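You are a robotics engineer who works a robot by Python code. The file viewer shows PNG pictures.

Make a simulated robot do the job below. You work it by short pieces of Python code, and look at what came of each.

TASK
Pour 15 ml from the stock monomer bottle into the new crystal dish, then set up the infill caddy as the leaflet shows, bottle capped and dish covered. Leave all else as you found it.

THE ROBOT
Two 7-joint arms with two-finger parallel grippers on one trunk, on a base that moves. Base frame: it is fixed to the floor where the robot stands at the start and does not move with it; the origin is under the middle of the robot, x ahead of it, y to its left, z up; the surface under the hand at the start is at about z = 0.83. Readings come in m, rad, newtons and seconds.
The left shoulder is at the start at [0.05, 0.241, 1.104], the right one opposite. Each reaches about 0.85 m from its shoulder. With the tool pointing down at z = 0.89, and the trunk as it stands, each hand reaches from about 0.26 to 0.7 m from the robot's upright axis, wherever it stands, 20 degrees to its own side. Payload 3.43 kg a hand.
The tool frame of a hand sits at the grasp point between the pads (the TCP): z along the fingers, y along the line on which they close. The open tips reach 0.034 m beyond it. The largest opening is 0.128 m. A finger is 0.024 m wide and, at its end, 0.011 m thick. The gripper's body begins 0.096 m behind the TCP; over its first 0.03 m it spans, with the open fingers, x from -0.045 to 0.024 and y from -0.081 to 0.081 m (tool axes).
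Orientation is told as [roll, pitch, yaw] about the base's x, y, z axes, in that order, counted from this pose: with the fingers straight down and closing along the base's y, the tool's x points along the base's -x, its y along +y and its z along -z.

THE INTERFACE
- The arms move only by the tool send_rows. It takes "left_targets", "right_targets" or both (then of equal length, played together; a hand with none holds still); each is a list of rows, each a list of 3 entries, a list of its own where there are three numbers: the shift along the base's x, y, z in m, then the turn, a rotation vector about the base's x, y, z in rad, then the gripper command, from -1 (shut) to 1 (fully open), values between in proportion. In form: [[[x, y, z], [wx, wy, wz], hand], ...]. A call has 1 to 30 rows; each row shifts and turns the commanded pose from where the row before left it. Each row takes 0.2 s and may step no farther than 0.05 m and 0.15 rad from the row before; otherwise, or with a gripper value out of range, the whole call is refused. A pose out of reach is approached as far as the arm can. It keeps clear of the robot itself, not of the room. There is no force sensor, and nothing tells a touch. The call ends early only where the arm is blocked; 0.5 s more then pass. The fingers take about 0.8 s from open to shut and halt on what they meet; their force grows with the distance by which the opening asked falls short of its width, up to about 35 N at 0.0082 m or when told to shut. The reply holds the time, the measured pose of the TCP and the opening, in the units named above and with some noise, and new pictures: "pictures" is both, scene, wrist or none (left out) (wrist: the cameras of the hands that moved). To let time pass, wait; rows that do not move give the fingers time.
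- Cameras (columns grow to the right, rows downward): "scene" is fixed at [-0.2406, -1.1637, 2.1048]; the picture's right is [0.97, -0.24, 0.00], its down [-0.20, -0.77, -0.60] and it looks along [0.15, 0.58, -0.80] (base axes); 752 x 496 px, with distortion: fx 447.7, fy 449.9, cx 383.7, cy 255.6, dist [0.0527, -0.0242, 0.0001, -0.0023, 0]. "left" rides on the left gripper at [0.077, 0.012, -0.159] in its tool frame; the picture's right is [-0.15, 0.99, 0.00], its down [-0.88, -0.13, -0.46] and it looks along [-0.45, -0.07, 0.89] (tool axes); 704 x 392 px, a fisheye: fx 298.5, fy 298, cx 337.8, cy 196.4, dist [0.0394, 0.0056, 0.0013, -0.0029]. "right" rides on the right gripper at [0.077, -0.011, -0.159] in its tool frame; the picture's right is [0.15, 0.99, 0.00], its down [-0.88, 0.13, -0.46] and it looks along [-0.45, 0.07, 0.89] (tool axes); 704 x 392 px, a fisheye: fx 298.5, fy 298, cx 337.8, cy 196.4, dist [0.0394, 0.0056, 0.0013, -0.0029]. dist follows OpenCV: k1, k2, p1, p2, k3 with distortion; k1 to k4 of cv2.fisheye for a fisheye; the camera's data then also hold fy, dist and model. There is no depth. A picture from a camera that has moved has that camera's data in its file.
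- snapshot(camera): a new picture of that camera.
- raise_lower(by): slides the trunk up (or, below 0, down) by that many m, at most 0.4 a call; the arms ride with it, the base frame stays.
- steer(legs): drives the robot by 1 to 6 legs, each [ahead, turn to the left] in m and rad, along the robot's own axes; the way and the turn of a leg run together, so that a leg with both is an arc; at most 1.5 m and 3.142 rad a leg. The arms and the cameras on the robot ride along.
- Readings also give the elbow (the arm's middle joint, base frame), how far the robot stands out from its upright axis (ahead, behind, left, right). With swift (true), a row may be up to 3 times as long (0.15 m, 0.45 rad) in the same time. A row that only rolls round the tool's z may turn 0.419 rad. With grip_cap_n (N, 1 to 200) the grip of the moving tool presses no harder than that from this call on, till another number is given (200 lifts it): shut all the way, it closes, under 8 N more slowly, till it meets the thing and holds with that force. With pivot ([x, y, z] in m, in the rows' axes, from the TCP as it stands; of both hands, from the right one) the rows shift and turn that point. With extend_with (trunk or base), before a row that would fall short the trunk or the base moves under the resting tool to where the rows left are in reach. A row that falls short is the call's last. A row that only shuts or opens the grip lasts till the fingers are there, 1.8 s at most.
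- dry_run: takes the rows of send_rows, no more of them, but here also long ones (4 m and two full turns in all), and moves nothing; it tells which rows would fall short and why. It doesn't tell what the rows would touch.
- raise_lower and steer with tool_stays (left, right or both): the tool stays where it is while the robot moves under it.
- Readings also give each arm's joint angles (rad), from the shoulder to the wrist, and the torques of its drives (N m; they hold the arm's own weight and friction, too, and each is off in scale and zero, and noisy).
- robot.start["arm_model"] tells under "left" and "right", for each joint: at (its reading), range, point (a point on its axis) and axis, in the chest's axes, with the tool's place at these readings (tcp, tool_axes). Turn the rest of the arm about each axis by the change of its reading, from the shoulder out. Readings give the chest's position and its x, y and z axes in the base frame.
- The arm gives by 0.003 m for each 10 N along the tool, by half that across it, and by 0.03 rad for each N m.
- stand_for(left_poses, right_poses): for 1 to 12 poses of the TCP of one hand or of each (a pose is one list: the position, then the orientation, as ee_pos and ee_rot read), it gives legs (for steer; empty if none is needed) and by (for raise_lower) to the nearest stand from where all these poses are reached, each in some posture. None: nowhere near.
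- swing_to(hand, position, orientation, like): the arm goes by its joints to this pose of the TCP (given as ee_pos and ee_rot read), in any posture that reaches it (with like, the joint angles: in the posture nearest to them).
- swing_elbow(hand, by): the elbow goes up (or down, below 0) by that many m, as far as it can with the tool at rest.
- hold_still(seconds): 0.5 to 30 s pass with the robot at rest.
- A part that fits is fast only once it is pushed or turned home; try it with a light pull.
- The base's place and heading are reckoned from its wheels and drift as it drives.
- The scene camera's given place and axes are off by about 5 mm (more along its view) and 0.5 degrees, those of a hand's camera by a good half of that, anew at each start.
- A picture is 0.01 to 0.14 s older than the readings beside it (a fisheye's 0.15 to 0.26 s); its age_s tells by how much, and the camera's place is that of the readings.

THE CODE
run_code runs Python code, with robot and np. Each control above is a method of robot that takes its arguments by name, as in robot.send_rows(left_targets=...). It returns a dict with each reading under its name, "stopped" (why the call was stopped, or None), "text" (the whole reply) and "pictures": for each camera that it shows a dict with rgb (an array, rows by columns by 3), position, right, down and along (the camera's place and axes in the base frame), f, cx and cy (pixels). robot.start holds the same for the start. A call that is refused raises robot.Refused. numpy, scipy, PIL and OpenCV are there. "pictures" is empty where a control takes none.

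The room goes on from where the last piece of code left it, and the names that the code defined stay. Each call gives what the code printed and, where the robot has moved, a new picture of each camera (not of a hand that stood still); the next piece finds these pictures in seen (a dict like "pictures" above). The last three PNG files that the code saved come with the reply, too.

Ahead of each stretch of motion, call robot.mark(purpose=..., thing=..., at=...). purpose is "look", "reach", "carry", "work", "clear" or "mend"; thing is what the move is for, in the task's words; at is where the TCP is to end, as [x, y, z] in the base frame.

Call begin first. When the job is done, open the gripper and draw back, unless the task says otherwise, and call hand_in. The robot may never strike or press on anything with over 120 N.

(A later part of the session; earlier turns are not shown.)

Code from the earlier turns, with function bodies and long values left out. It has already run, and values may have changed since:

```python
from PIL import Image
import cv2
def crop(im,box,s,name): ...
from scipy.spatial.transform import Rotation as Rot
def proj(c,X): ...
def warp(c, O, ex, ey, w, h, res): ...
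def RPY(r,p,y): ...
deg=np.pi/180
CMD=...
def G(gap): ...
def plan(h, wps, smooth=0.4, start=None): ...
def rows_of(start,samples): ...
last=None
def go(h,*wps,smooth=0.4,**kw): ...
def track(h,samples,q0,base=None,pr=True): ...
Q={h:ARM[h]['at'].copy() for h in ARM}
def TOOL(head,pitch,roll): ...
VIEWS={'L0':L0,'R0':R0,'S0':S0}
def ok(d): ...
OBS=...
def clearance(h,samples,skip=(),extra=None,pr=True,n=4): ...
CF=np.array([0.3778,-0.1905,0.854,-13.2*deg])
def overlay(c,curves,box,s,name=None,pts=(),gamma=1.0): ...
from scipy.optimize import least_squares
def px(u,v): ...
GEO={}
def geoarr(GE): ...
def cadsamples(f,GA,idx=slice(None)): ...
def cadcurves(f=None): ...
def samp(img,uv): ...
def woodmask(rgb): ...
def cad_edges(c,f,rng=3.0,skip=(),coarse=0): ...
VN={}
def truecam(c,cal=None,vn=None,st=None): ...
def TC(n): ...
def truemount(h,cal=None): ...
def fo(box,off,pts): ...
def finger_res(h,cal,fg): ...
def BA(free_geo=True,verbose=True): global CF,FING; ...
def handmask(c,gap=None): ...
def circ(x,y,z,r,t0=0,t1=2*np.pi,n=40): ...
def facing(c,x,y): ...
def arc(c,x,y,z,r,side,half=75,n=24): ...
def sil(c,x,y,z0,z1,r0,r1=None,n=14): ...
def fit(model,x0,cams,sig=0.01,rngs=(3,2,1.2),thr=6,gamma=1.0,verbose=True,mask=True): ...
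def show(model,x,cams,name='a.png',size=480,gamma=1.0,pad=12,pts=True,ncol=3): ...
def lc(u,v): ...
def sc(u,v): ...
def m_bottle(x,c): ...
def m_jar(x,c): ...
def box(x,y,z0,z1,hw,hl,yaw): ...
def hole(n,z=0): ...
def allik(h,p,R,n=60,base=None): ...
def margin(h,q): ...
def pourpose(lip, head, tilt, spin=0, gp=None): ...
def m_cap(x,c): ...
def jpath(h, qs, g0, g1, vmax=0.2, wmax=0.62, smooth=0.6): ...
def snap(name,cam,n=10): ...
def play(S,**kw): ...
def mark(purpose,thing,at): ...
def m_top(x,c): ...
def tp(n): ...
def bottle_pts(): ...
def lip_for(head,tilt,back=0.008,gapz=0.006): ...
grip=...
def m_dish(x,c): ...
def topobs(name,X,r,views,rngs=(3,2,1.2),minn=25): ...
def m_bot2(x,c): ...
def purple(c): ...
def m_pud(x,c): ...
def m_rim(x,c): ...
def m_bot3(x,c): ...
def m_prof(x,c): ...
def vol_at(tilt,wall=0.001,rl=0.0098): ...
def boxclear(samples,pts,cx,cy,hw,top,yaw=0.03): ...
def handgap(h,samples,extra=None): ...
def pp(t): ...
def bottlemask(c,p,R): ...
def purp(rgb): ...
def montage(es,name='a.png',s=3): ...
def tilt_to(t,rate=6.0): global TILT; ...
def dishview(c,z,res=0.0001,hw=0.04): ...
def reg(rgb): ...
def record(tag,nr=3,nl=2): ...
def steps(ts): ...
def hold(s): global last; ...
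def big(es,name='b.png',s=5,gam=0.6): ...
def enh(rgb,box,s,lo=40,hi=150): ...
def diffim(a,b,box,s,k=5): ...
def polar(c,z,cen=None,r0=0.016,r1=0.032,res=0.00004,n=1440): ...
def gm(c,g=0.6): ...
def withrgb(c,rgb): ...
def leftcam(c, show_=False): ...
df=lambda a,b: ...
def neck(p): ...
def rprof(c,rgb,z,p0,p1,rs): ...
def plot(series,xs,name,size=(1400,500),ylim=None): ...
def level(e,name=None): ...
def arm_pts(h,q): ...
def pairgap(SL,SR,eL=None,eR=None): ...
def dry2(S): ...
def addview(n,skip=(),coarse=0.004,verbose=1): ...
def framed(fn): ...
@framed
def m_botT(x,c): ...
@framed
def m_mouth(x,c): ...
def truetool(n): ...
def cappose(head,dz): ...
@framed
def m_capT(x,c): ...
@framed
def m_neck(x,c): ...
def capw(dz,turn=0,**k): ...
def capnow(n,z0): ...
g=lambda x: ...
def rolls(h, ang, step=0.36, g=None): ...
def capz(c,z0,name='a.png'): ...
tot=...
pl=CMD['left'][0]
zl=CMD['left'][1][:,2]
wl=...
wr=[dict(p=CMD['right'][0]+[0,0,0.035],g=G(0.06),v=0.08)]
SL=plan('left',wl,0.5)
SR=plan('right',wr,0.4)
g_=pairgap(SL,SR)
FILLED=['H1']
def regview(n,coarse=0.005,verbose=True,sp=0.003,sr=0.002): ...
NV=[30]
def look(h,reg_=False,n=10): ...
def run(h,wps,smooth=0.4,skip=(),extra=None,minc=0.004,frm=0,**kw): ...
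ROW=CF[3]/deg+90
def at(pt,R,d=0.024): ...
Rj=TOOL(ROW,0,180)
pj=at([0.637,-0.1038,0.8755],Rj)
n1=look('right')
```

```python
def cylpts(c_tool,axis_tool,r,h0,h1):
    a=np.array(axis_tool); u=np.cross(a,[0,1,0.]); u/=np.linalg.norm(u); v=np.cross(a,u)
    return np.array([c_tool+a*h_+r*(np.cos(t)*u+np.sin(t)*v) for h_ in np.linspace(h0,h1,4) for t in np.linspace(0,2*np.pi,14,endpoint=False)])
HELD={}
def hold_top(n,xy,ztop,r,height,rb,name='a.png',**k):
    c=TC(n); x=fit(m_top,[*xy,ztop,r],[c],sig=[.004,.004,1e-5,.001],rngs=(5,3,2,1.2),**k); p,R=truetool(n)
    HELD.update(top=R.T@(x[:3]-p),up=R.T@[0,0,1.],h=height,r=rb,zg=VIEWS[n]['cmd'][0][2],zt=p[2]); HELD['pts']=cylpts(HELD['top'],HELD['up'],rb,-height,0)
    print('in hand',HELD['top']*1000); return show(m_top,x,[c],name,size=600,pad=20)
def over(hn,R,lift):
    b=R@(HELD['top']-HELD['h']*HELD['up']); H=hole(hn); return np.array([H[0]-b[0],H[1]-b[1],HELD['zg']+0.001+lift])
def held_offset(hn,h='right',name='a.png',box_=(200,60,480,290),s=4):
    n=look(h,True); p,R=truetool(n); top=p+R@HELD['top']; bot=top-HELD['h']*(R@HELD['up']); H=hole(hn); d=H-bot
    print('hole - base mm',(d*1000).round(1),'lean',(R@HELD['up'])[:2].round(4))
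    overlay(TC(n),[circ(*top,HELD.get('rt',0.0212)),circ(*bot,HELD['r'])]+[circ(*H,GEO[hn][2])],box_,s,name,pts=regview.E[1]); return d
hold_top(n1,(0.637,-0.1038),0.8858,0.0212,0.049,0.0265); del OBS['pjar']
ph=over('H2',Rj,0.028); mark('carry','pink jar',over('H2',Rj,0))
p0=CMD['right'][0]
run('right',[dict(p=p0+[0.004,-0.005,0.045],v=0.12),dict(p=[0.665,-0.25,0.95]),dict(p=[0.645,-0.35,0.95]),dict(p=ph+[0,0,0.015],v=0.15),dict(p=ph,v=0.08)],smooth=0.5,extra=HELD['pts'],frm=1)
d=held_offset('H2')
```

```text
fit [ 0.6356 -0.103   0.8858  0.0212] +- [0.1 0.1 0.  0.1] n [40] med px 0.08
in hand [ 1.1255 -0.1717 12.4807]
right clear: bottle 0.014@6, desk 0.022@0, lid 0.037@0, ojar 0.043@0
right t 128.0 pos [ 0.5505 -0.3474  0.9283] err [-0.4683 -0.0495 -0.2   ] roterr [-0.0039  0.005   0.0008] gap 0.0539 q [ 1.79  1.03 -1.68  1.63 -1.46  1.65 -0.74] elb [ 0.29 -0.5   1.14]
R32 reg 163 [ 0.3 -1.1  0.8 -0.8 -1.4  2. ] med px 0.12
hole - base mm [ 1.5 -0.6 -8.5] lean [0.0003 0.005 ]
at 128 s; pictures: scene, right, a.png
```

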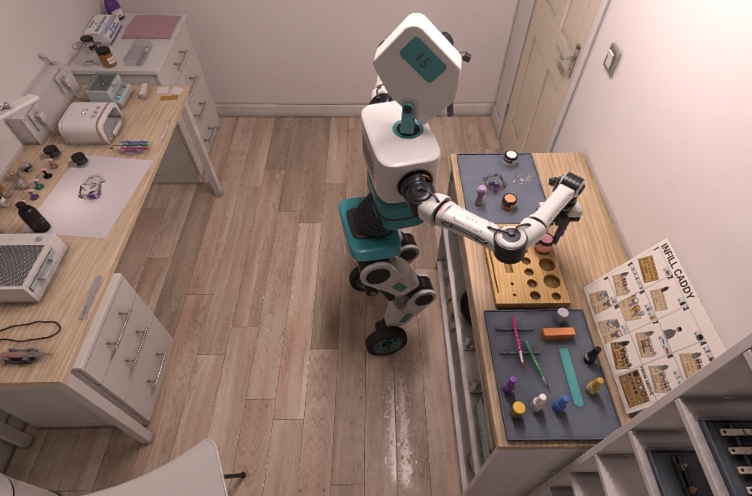

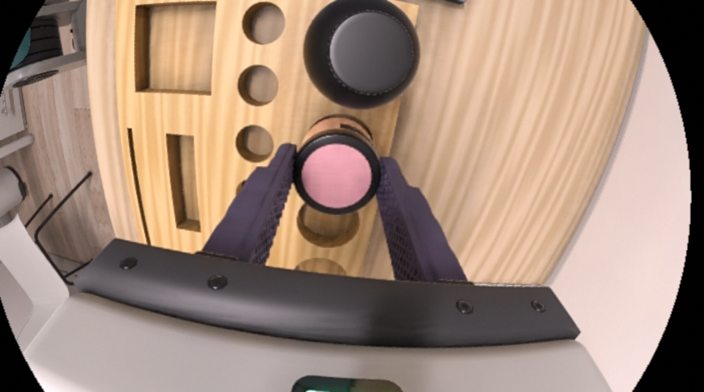

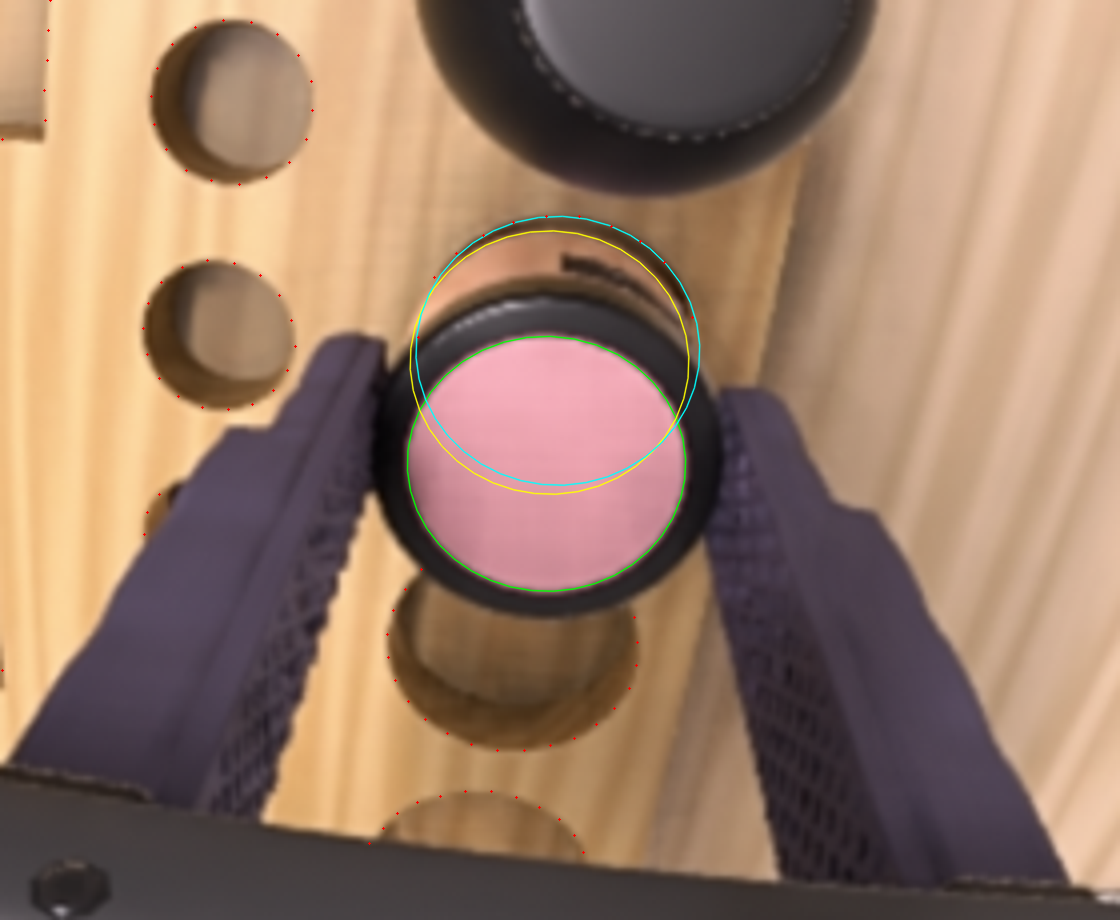

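```python
def insert(d,h='right',depth=0.0195,v=0.04,extra=0.0):
    p0=CMD[h][0]; t0=np.array(last[h+'_joint torques']); dz=d[2]-depth-extra
    go(h,dict(p=p0+[d[0],d[1],min(-0.002,d[2]+0.004)],T=0.3,v=v),dict(p=p0+[d[0],d[1],dz],v=v),smooth=0.25)
    print('torque change',(np.array(last[h+'_joint torques'])-t0).round(1))
    return last[h+'_ee_pos'][2]-CMD[h][0][2]
ez=insert(d); FILLED.append('H2'); d=held_offset('H2')
```

```text
right t 129.5 pos [ 0.5524 -0.3483  0.8999] err [-0.0942 -0.3629 -0.5866] roterr [-0.0039  0.005   0.0008] gap 0.0539 q [ 1.73  1.04 -1.69  1.64 -1.49  1.59 -0.74] elb [ 0.3  -0.5   1.13]
torque change [-0.2  0.   0.2  0.   0.  -0.  -0. ]
R33 reg 139 [-1.7 -0.5  1.6 -1.9 -1.5 -0.5] med px 0.11
hole - base mm [ 1.2  0.7 19.9] lean [0.0003 0.0044]
at 130 s; pictures: scene, right, a.png
```

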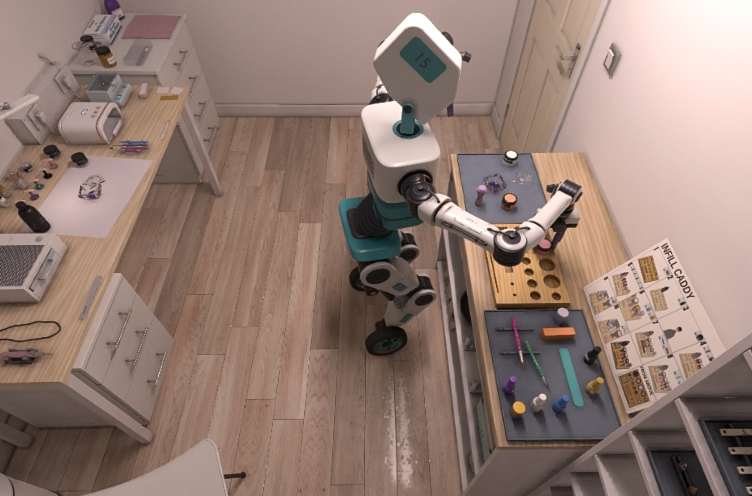

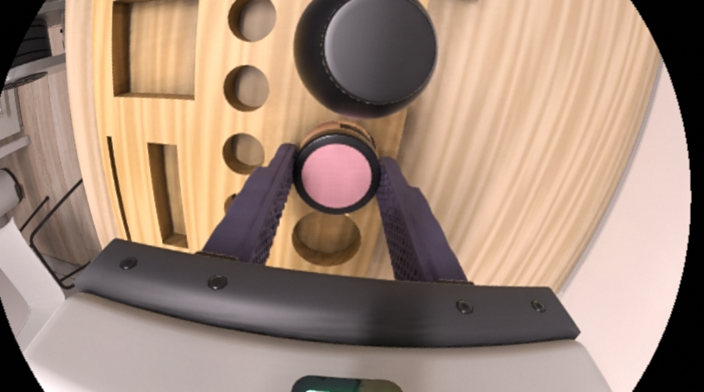

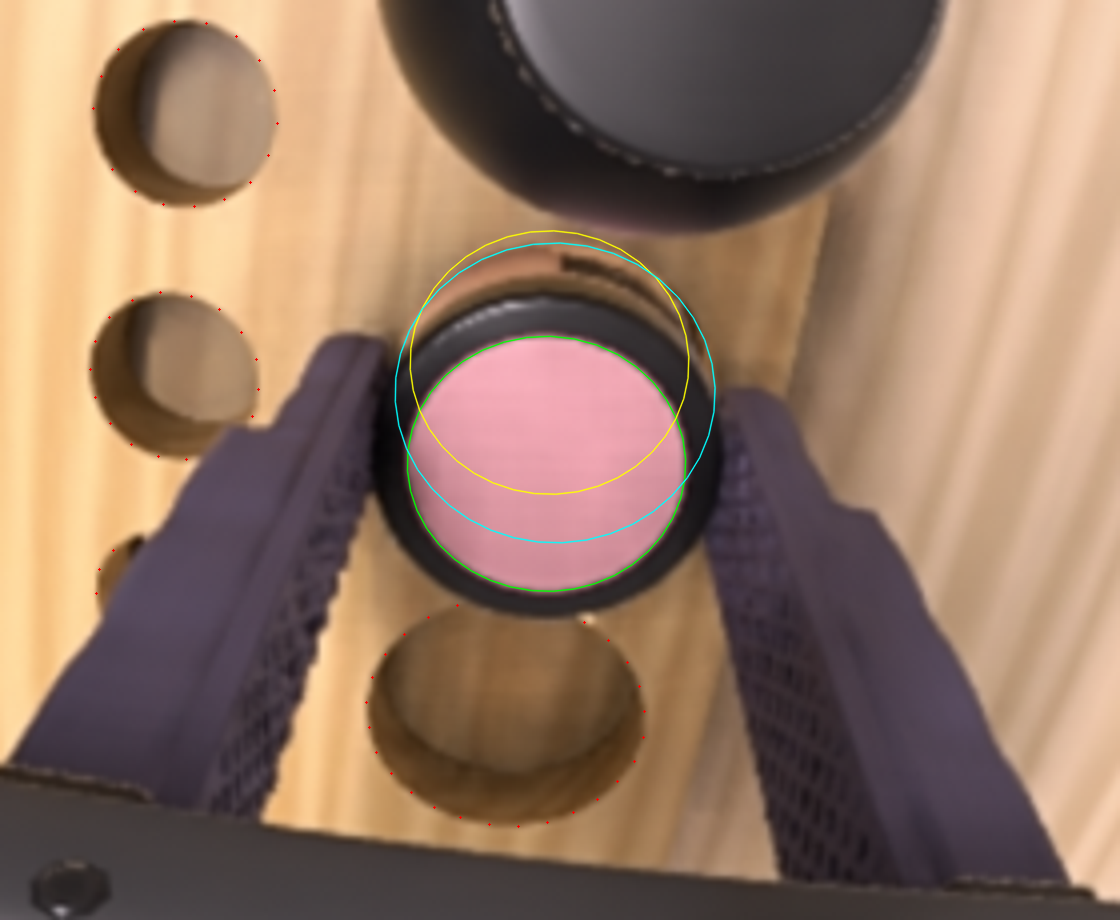

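```python
OBS['pjar']=(*hole('H2')[:2],0.027,0.889)
mark('clear','pink jar',CMD['right'][0]+[0,0,0.05]); grip('right',G(0.068))
Rw_=TOOL(50,22,180); pwj=at([0.636,0.120,0.877],Rw_); p0=CMD['right'][0]
mark('reach','white jar',pwj)
run('right',[dict(p=p0+[0,0,0.05],v=0.15),dict(p=[0.645,-0.335,0.99],R=TOOL(72,4,180)),dict(p=[0.665,-0.2,0.99],R=TOOL(65,10,180)),dict(p=pwj-0.05*Rw_[:,2]+[0,0,0.01],R=Rw_,g=G(0.072)),dict(p=pwj,v=0.1)],smooth=0.5,skip=['wjar','pjar'])
grip('right',-1); n1=look('right'); hold_top(n1,(0.636,0.120),0.8858,0.0212,0.049,0.0265);
```

```text
right t 130.3 pos [ 0.5524 -0.3482  0.8999] err [-0.0942 -0.2629 -0.5866] roterr [-0.0039  0.005   0.0008] gap 0.0677 q [ 1.73  1.04 -1.69  1.64 -1.49  1.59 -0.74] elb [ 0.29 -0.5   1.13]
right clear: bottle 0.003@4, desk 0.030@19, lid 0.031@19, dish 0.067@12
Traceback (most recent call last):
  File "code84", line 6, in <module>
    run('right',[dict(p=p0+[0,0,0.05],v=0.15),dict(p=[0.645,-0.335,0.99],R=TOOL(72,4,180)),dict(p=[0.665,-0.2,0.99],R=TOOL(65,10,180)),dict(p=pwj-0.05*Rw_[:,2]+[0,0,0.01],R=Rw_,g=G(0.072)),dict(p=pwj,v=0.1)],smooth=0.5,skip=['wjar','pjar'])
    ~~~^^^^^^^^^^^^^^^^^^^^^^^^^^^^^^^^^^^^^^^^^^^^^^^^^^^^^^^^^^^^^^^^^^^^^^^^^^^^^^^^^^^^^^^^^^^^^^^^^^^^^^^^^^^^^^^^^^^^^^^^^^^^^^^^^^^^^^^^^^^^^^^^^^^^^^^^^^^^^^^^^^^^^^^^^^^^^^^^^^^^^^^^^^^^^^^^^^^^^^^^^^^^^^^^^^^^^^^^^^^^^^^^^^^^^^^^^
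  File "code81", line 20, in run
    if c<minc: raise RuntimeError('too close')
               ^^^^^^^^^^^^^^^^^^^^^^^^^^^^^^^
RuntimeError: too close
at 130 s; pictures: scene, right
```

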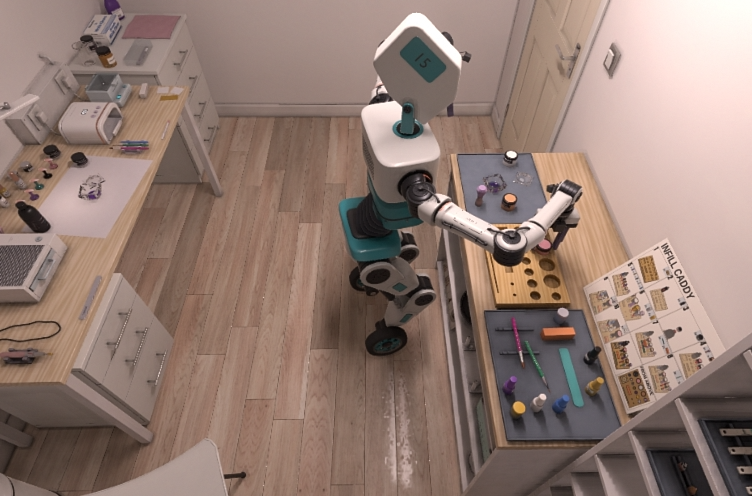

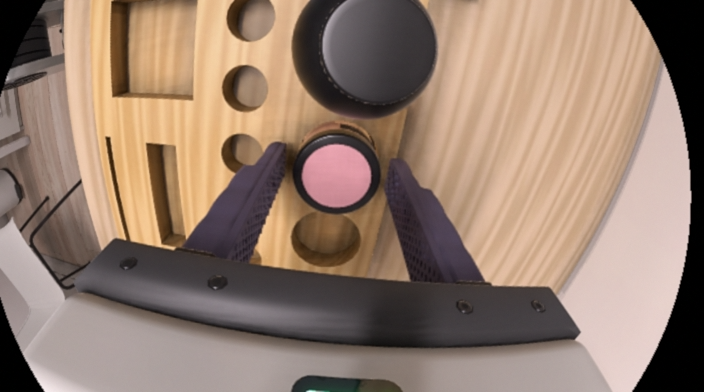

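```python
run('right',[dict(p=p0+[0,0,0.06],v=0.17),dict(p=[0.56,-0.335,1.04]),dict(p=[0.6,-0.18,1.045],R=TOOL(65,12,180)),dict(p=pwj-0.05*Rw_[:,2]+[0,0,0.01],R=Rw_,g=G(0.072)),dict(p=pwj,v=0.1)],smooth=0.5,skip=['wjar','pjar'],minc=0.012)
grip('right',-1); n1=look('right'); hold_top(n1,(0.636,0.120),0.8858,0.0212,0.049,0.0265);
```

```text
right clear: bottle 0.023@4, desk 0.030@19, lid 0.031@19, dish 0.077@12
right t 134.8 pos [0.6289 0.1139 0.9007] err [-1.321   0.7872  1.4476] roterr [-0.0017  0.0026  0.0023] gap 0.0718 q [ 1.69 -0.02 -1.7   1.13 -1.51  1.14  0.29] elb [ 0.43 -0.22  1.14]
right t 135.9 pos [0.6308 0.1137 0.9004] err [0.579  0.5872 1.1476] roterr [-0.0017  0.0026  0.0023] gap 0.0535 q [ 1.69 -0.02 -1.7   1.13 -1.51  1.13  0.28] elb [ 0.43 -0.22  1.14]
fit [0.6344 0.1215 0.8858 0.0213] +- [0.1 0.1 0.  0.1] n [40] med px 0.13
in hand [ 2.8966 -0.0907 16.0882]
at 136 s; pictures: scene, right, a.png
```

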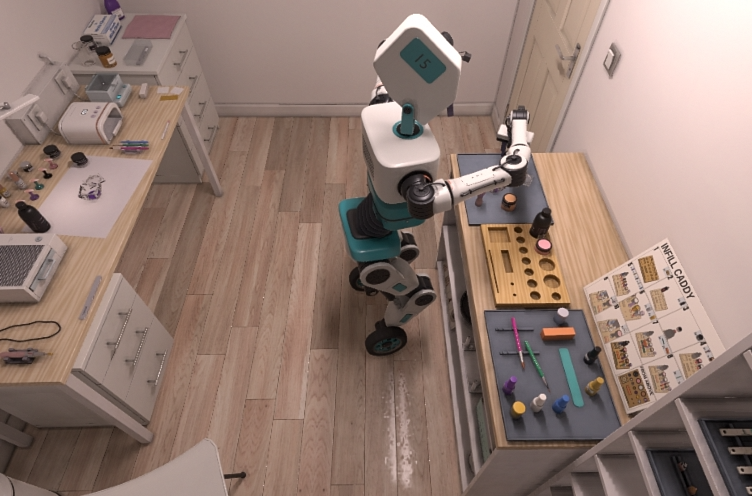

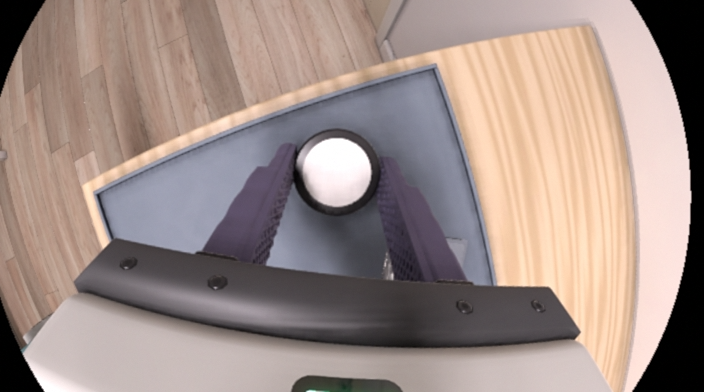

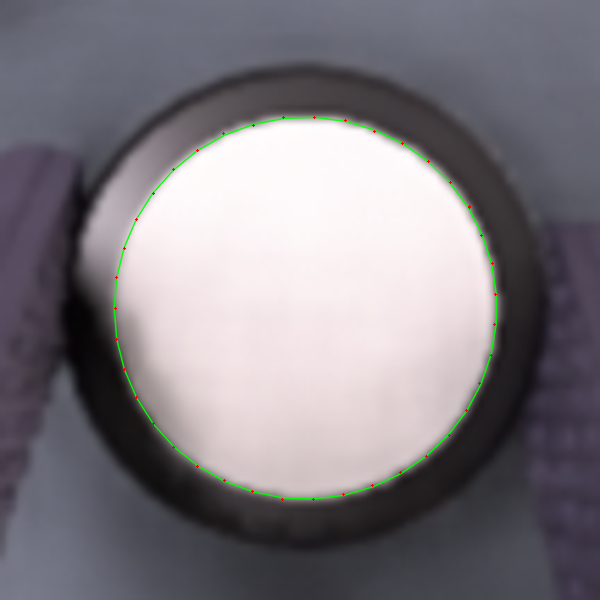

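```python
del OBS['wjar']; Rp=TOOL(ROW,22,180); ph=over('H3',Rp,0.028); p0=CMD['right'][0]
mark('carry','white jar',over('H3',Rp,0))
run('right',[dict(p=p0+[0,-0.004,0.055],v=0.13),dict(p=[0.67,-0.15,0.975],R=TOOL(68,22,180)),dict(p=[0.665,-0.34,0.975],R=Rp),dict(p=ph+[0.005,0,0.035],v=0.18),dict(p=ph,v=0.08)],smooth=0.5,extra=HELD['pts'],frm=1,minc=0.008)
d=held_offset('H3')
```

```text
right clear: pjar 0.011@16, desk 0.023@0, bottle 0.025@11, lid 0.028@2
right t 140.8 pos [ 0.5331 -0.4223  0.9278] err [-0.0508 -0.5109 -0.4524] roterr [ 0.0013  0.0054 -0.003 ] gap 0.0535 q [ 1.63  1.32 -1.5   1.48 -1.21  1.55 -1.15] elb [ 0.22 -0.54  1.11]
R35 reg 144 [-0.7 -0.4 -0.6  1.   0.4 -1.6] med px 0.10
hole - base mm [ 1.5 -0.9 -5.4] lean [ 0.0045 -0.0033]
at 141 s; pictures: scene, right, a.png
```

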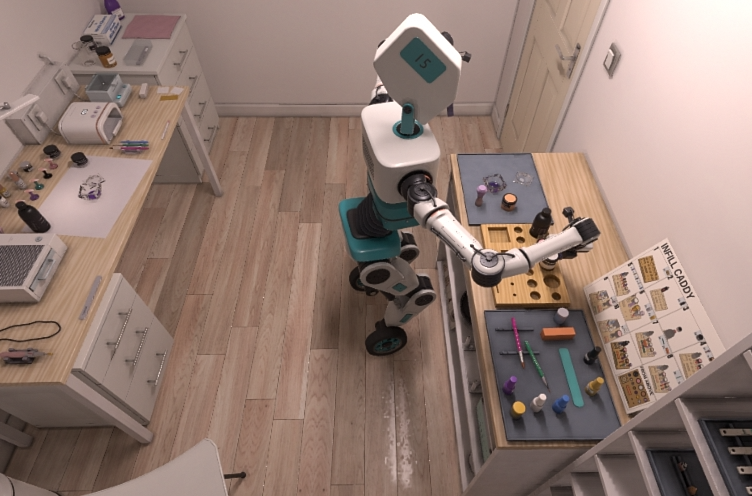

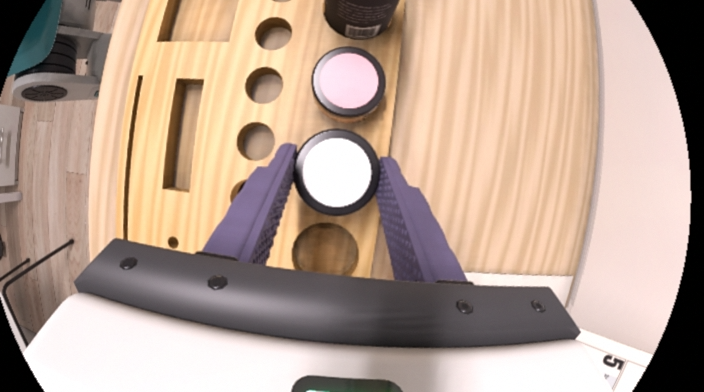

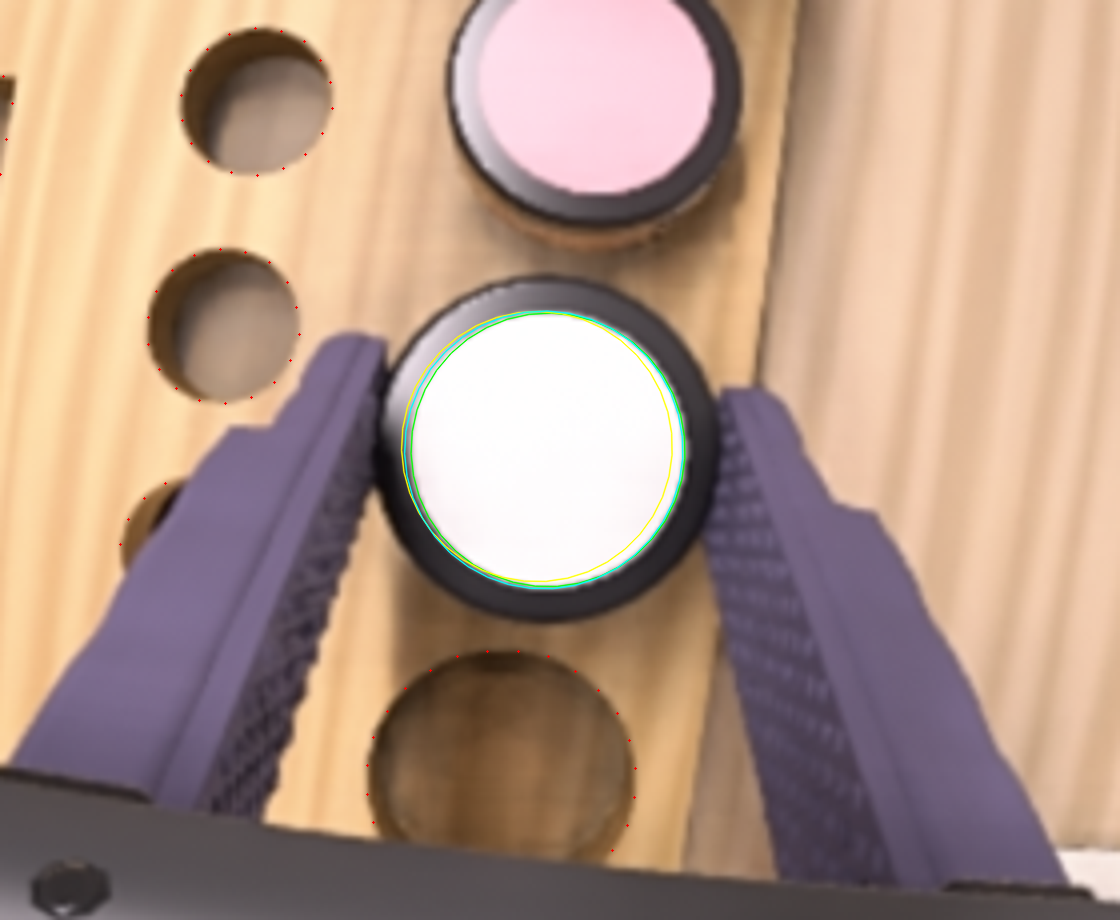

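```python
mark('carry','white jar',CMD['right'][0]+[d[0],d[1],d[2]-0.0195])
print(insert(d))
print(last['right_ee_pos'],CMD['right'][0])
```

```text
right t 142.2 pos [ 0.5346 -0.4237  0.9045] err [-0.0205 -1.0153  1.178 ] roterr [-0.0001  0.0038 -0.0027] gap 0.0535 q [ 1.58  1.32 -1.52  1.48 -1.22  1.48 -1.18] elb [ 0.22 -0.53  1.1 ]
torque change [-0.5  0.1 -0.1 -0.3 -0.1  0.   0. ]
0.0011780368306186784
[0.5346, -0.4237, 0.9045] [ 0.5346 -0.4227  0.9033]
at 142 s; pictures: scene, right
```

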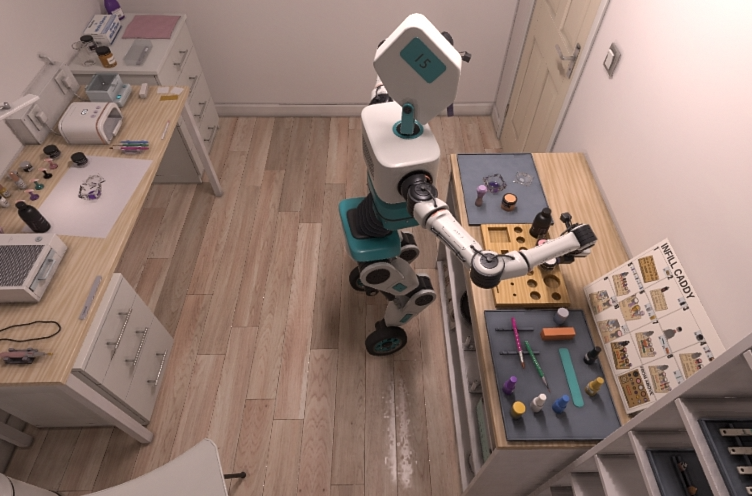

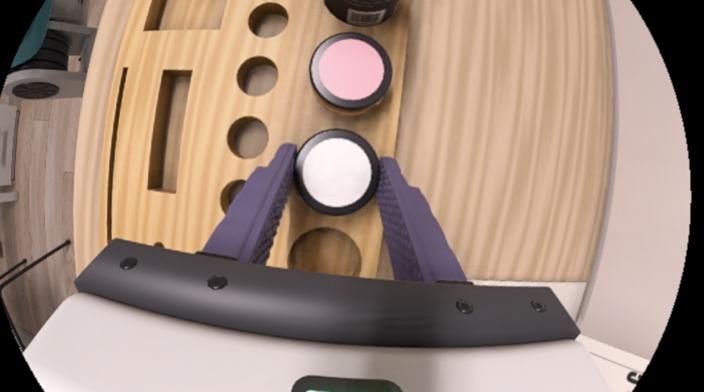

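```python
FILLED.append('H3'); OBS['wjar']=(*hole('H3')[:2],0.027,0.889)
Rj=TOOL(ROW,0,180); pj=at([0.528,-0.1114,0.8755],Rj); p0=CMD['right'][0]; R0=CMD['right'][1]
st=[p0,R0,G(0.068)]
W=[dict(p=p0+[0,0,0.05],v=0.15),dict(p=[0.465,-0.32,0.985],g=G(0.072)),dict(p=[0.47,-0.20,0.985],R=Rj),dict(p=pj+[0,0,0.05])]
s=plan('right',W,0.5,start=st)
clearance('right',s[1:],n=6)
qs=track('right',s,Q['right'])
# carry back test
W2=[dict(p=pj+[0,0,0.10]),dict(p=[0.46,-0.2,1.0]),dict(p=[0.455,-0.36,1.0]),dict(p=at([*hole('H4')[:2],0.905],Rj))]
s2=plan('right',W2,0.5,start=[pj,Rj,G(0.054)])
clearance('right',s2,skip=('ojar',),n=6)
print(hole('H4'),hole('H5'))
```

```text
right clear: wjar 0.007@0, bottle 0.021@5, ojar 0.030@11, pjar 0.037@0, dust 0.044@10, dish 0.054@11
right err 0.0000 margin 0.32 minelbz 1.11 q [ 1.85  0.52 -1.68  1.69 -1.32  1.58 -0.18] elbow [ 0.39 -0.38  1.18]
right clear: wjar 0.023@12, dish 0.040@0, bottle 0.041@7, desk 0.042@0, dust 0.048@0, pjar 0.064@11
[ 0.5192 -0.4801  0.859 ] [ 0.5056 -0.5375  0.859 ]
at 142 s; pictures: none, as the robot has not moved
```

```python
mark('clear','white jar',p0+[0,0,0.05])
grip('right',G(0.068))
mark('reach','orange jar',pj)
W=[dict(p=p0+[0,0,0.05],v=0.15),dict(p=[0.458,-0.33,0.99],g=G(0.072)),dict(p=[0.465,-0.20,0.99],R=Rj),dict(p=pj+[0,0,0.045])]
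run('right',W,0.5,frm=1)
n=look('right',True)
c=TC(n); x=fit(m_top,[0.528,-0.1114,0.8858,0.0212],[c],sig=[.004,.004,1e-5,.001],rngs=(5,3,2,1.2))
show(m_top,x,[c],'a.png',size=500,pad=30); print(truetool(n)[0],CMD['right'][0])
```

```text
right t 143.0 pos [ 0.5347 -0.4237  0.9045] err [ 0.0795 -1.0153  1.178 ] roterr [-0.0001  0.0038 -0.0027] gap 0.0685 q [ 1.58  1.32 -1.52  1.48 -1.22  1.48 -1.18] elb [ 0.22 -0.53  1.1 ]
right clear: wjar 0.007@0, ojar 0.025@11, bottle 0.028@5, pjar 0.038@0
right t 146.1 pos [ 0.5268 -0.1117  0.9434] err [-1.2 -0.3 -1.1] roterr [ 0.0017  0.0027 -0.0062] gap 0.0726 q [ 1.77  0.52 -1.59  1.69 -1.39  1.63 -0.16] elb [ 0.39 -0.38  1.16]
R36 reg 20 [-0.6 -0.4  0.6 -0.3 -0.1 -1.3] med px 0.16
fit [ 0.5274 -0.111   0.8858  0.0213] +- [0.1 0.1 0.  0.1] n [40] med px 0.08
[ 0.5266 -0.1117  0.9442] [ 0.528  -0.1114  0.9445]
at 146 s; pictures: scene, right, a.png
```

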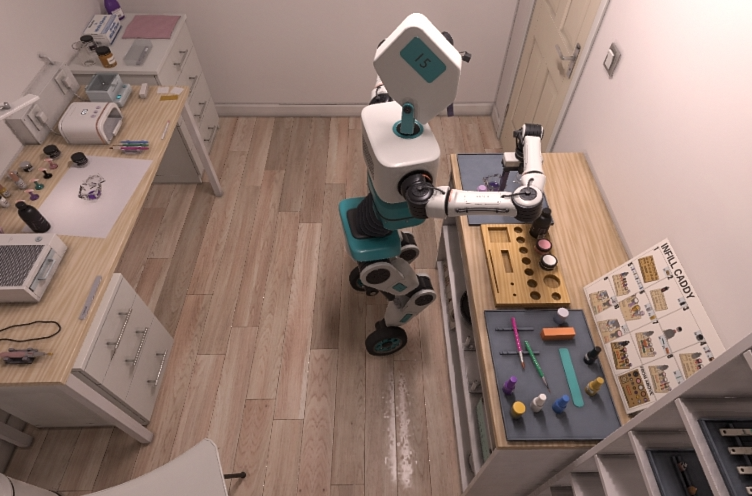

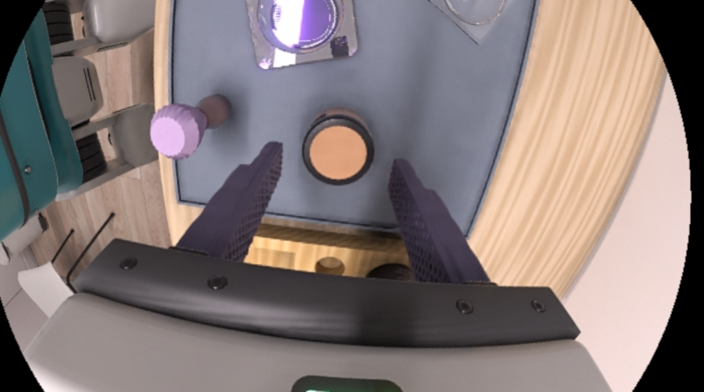

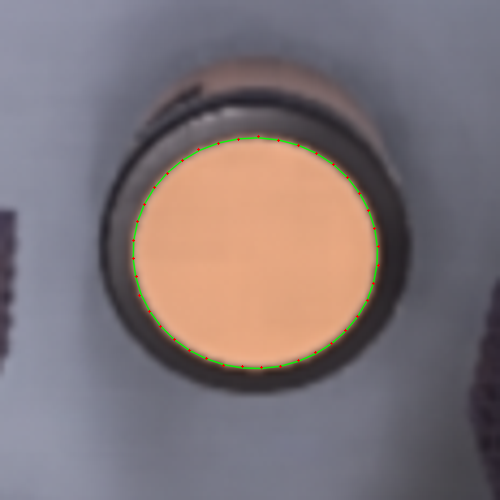

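```python
pj2=pj+[0.0003,0.0005,0]
run('right',[dict(p=pj2,v=0.12)],0.3,skip=('ojar',))
grip('right',-1)
n=look('right',True)
_=hold_top(n,(0.5274,-0.111),0.8858,0.0212,0.049,0.0265)
```

```text
right clear: desk 0.032@3, dust 0.039@2, dish 0.040@3, bottle 0.078@3
right t 147.3 pos [ 0.5294 -0.1111  0.8997] err [ 1.1 -0.2  0.2] roterr [ 0.0022  0.0005 -0.0062] gap 0.0726 q [ 1.69  0.53 -1.63  1.72 -1.46  1.56 -0.15] elb [ 0.4  -0.38  1.14]
right t 148.4 pos [ 0.5293 -0.1113  0.8997] err [ 1.  -0.4  0.2] roterr [ 0.0026  0.0024 -0.0062] gap 0.0535 q [ 1.69  0.53 -1.63  1.71 -1.46  1.56 -0.15] elb [ 0.4  -0.38  1.14]
numpy/_core/fromnumeric.py:3860: RuntimeWarning: Mean of empty slice.
  return _methods._mean(a, axis=axis, dtype=dtype,
numpy/_core/_methods.py:144: RuntimeWarning: invalid value encountered in scalar divide
  ret = ret.dtype.type(ret / rcount)
R37 reg 0 [0. 0. 0. 0. 0. 0.] med px nan
fit [ 0.5279 -0.1103  0.8858  0.0213] +- [0.1 0.1 0.  0.1] n [40] med px 0.11
in hand [ 0.0099 -0.147  13.594 ]
at 148 s; pictures: scene, right, a.png
```

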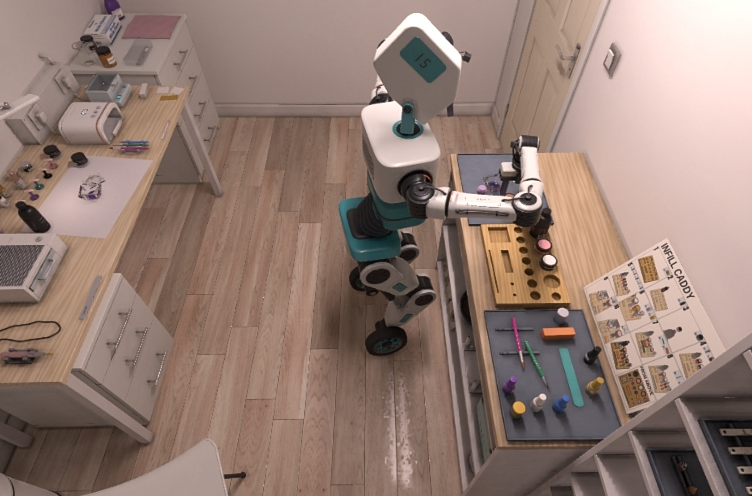

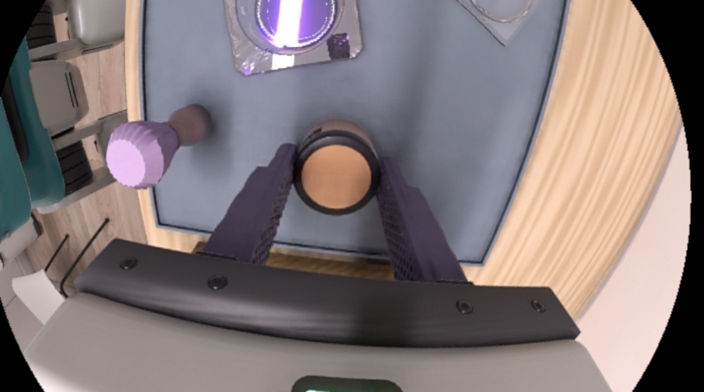

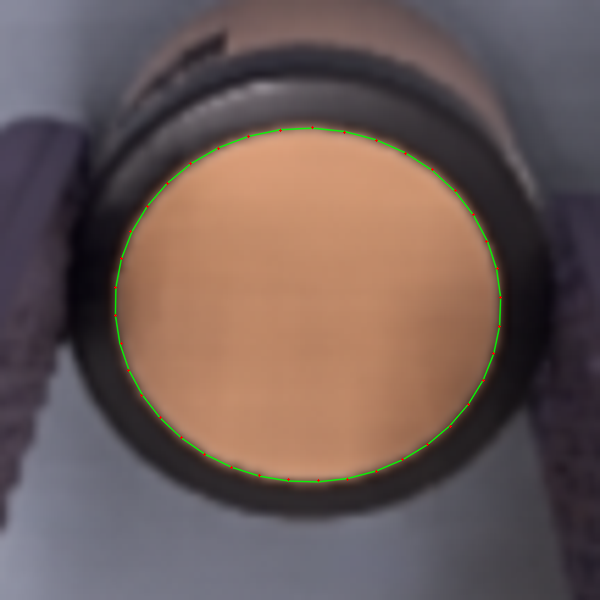

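```python
del OBS['ojar']
ph=over('H4',Rj,0.028); p0=CMD['right'][0]
mark('carry','orange jar',ph-[0,0,0.025])
W=[dict(p=p0+[0,0,0.05],v=0.15),dict(p=[0.465,-0.20,0.975]),dict(p=[0.45,-0.34,0.975]),dict(p=ph+[0,0,0.035]),dict(p=ph,v=0.12)]
run('right',W,0.5,extra=HELD['pts'],frm=1)
d=held_offset('H4')
```

```text
right clear: wjar 0.009@10, desk 0.027@0, dish 0.034@0, bottle 0.035@5
right t 152.0 pos [ 0.5193 -0.4806  0.928 ] err [ 0.0875 -0.5553 -0.5   ] roterr [ 0.0002  0.001  -0.0032] gap 0.0535 q [ 1.71  1.28 -1.56  1.52 -1.54  1.72 -1.09] elb [ 0.23 -0.53  1.12]
R38 reg 113 [-1.6 -0.9 -0.8  0.2  0.2 -1.4] med px 0.10
hole - base mm [ 2.   0.5 -6.1] lean [-0.0018  0.0035]
at 152 s; pictures: scene, right, a.png
```

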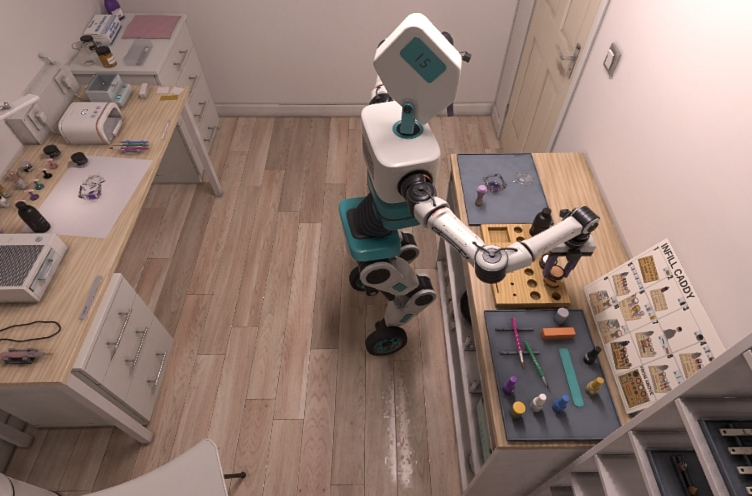

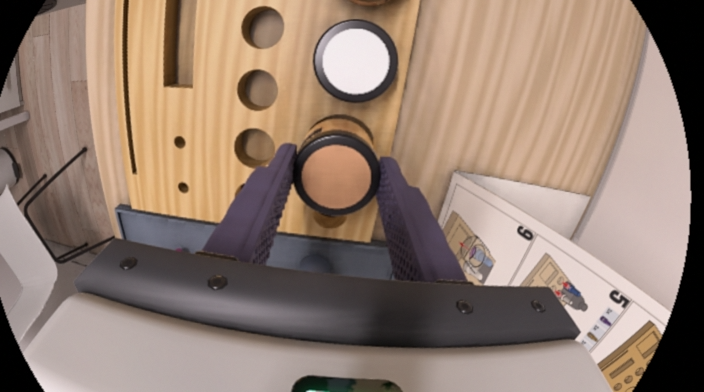

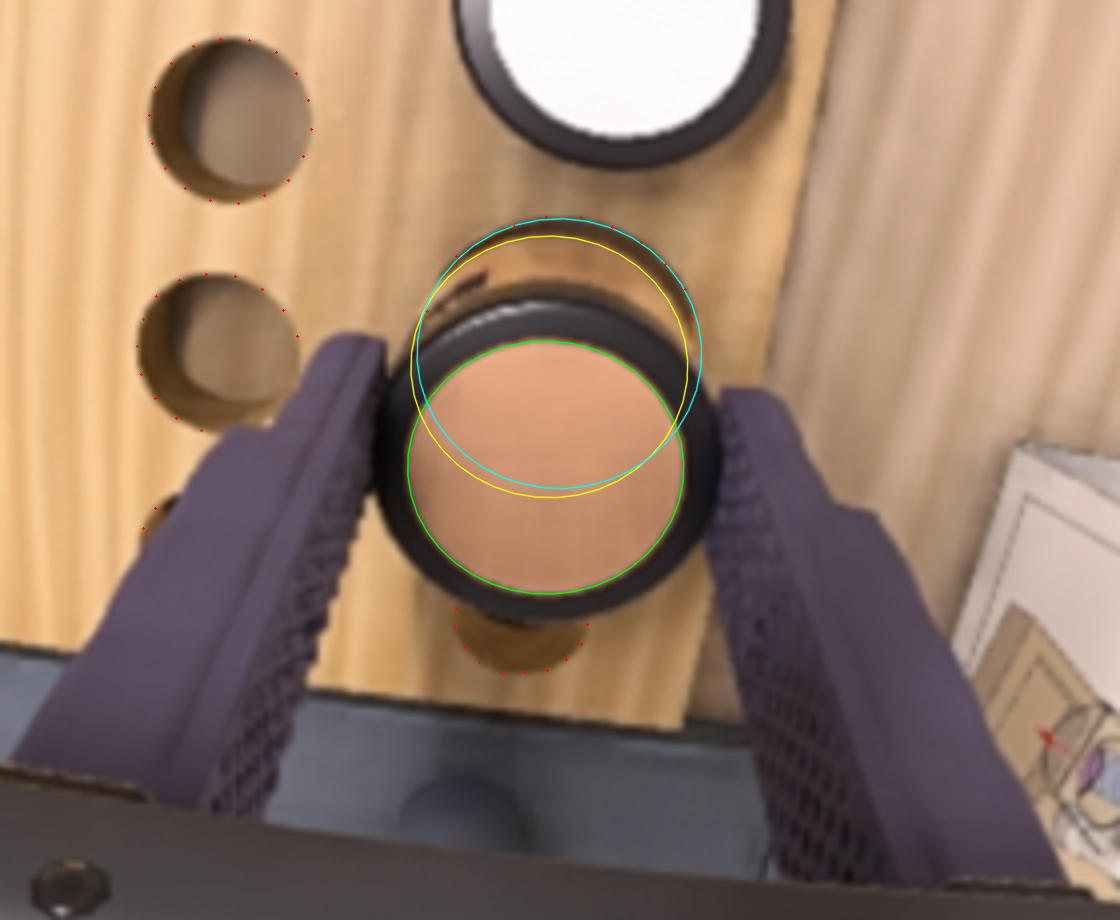

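```python
print(insert(d))
print(list(VIEWS))
ims=[]
for n in VIEWS:
    c=TC(n); X=np.array([[0.4214,-0.072,z] for z in (0.837,0.93)]); uv=proj(c,X); dist=np.linalg.norm(c['position']-X.mean(0))
    H,Wd=c['rgb'].shape[:2]
    if (uv>5).all() and (uv[:,0]<Wd-5).all() and (uv[:,1]<H-5).all() and ((X-c['position'])@c['along']>0).all():
        print(n,uv.round(0).tolist(),round(dist,3),(c['position']).round(2))
```

```text
right t 153.5 pos [ 0.5203 -0.4806  0.9039] err [-0.8867 -1.0336  0.9574] roterr [-0.0029  0.0007 -0.0062] gap 0.0535 q [ 1.66  1.28 -1.57  1.53 -1.55  1.66 -1.08] elb [ 0.22 -0.53  1.11]
torque change [ 0.5  0.4  0.   0.4  0.3 -0.1 -0. ]
0.0009574028883749808
['L0', 'R0', 'S0', 'L1', 'R1', 'S1', 'R2', 'R3', 'S3', 'L3', 'R4', 'R5', 'R6', 'L7', 'L8', 'L9', 'R9', 'L10', 'R10', 'L11', 'L12', 'R12', 'L13', 'R13', 'L14', 'R14', 'L15', 'R15', 'L16', 'L17', 'R17', 'L18', 'L19', 'L20', 'L21', 'L22', 'L23', 'L24', 'R24', 'L25', 'R31', 'R32', 'R33', 'R34', 'R35', 'R36', 'R37', 'R38']
L0 [[225.0, 172.0], [202.0, 200.0]] 0.435 [0.28 0.12 1.25]
R0 [[416.0, 205.0], [434.0, 246.0]] 0.375 [ 0.25 -0.2   1.19]
S0 [[478.0, 205.0], [482.0, 187.0]] 1.768 [-0.24 -1.16  2.11]
L1 [[214.0, 129.0], [185.0, 149.0]] 0.417 [0.35 0.12 1.25]
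R1 [[430.0, 158.0], [455.0, 190.0]] 0.349 [ 0.31 -0.2   1.19]
S1 [[478.0, 205.0], [482.0, 187.0]] 1.768 [-0.24 -1.16  2.11]
S3 [[478.0, 205.0], [482.0, 187.0]] 1.768 [-0.24 -1.16  2.11]
L3 [[213.0, 129.0], [185.0, 150.0]] 0.418 [0.35 0.12 1.25]
R6 [[173.0, 179.0], [111.0, 225.0]] 0.257 [ 0.54 -0.19  1.08]
L7 [[257.0, 278.0], [272.0, 318.0]] 0.451 [0.48 0.22 1.22]
L8 [[568.0, 299.0], [621.0, 267.0]] 0.334 [0.45 0.14 1.14]
R9 [[173.0, 181.0], [111.0, 227.0]] 0.258 [ 0.54 -0.19  1.08]
L10 [[451.0, 135.0], [507.0, 148.0]] 0.212 [ 0.48 -0.01  1.08]
R10 [[173.0, 181.0], [111.0, 227.0]] 0.258 [ 0.54 -0.19  1.08]
L11 [[450.0, 116.0], [511.0, 145.0]] 0.205 [ 0.5  -0.02  1.07]
L12 [[454.0, 89.0], [518.0, 153.0]] 0.196 [ 0.53 -0.03  1.04]
R12 [[173.0, 181.0], [111.0, 227.0]] 0.258 [ 0.54 -0.19  1.08]
R17 [[136.0, 110.0], [86.0, 100.0]] 0.376 [ 0.57 -0.26  1.17]
L25 [[562.0, 68.0], [606.0, 62.0]] 0.487 [0.44 0.27 1.23]
R31 [[101.0, 147.0], [24.0, 192.0]] 0.282 [ 0.64 -0.03  1.05]
R36 [[219.0, 108.0], [167.0, 137.0]] 0.245 [ 0.54 -0.04  1.1 ]
R37 [[197.0, 121.0], [124.0, 164.0]] 0.209 [ 0.54 -0.04  1.05]
at 154 s; pictures: scene, right
```

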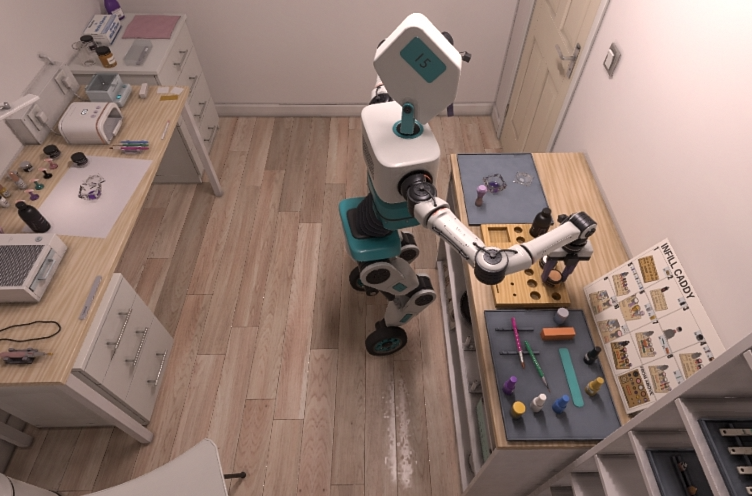

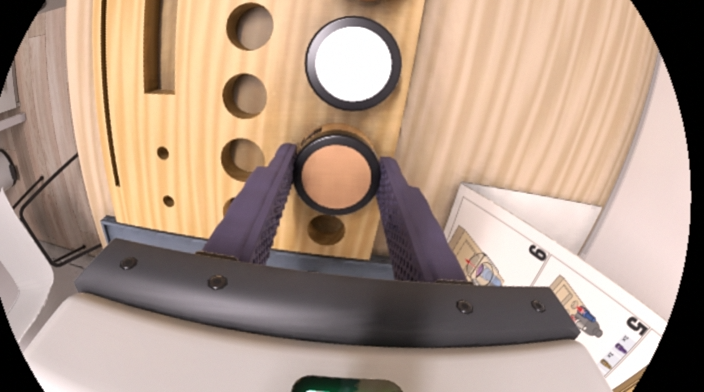

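```python
def sidev(n,x,y,z0=0.83,z1=0.94,w=0.06,res=0.0002):
    c=TC(n); v=np.array([x,y,0])-c['position']; v[2]=0; v/=np.linalg.norm(v); ex=np.array([v[1],-v[0],0])
    im=warp(c,np.array([x,y,z1])-ex*w/2,ex,[0,0,-1],w,z1-z0,res).copy()
    for z in np.arange(np.ceil(z0*100)/100,z1,0.01):
        j=int((z1-z)/res); cv2.line(im,(0,j),(10,j),(255,255,0),1); cv2.putText(im,'%.2f'%z,(12,j+4),0,0.35,(255,255,0),1)
    for u in np.arange(-0.02,0.021,0.01):
        i=int((u+w/2)/res); cv2.line(im,(i,0),(i,8),(255,255,0),1)
    cv2.putText(im,n,(200,20),0,0.5,(0,255,0),1)
    return im
Image.fromarray(np.hstack([sidev(n,0.4214,-0.072,0.81,0.96) for n in ['R31','R6','R37','R17','L12']])).save('a.png')
```

```text
at 154 s; pictures: a.png
```

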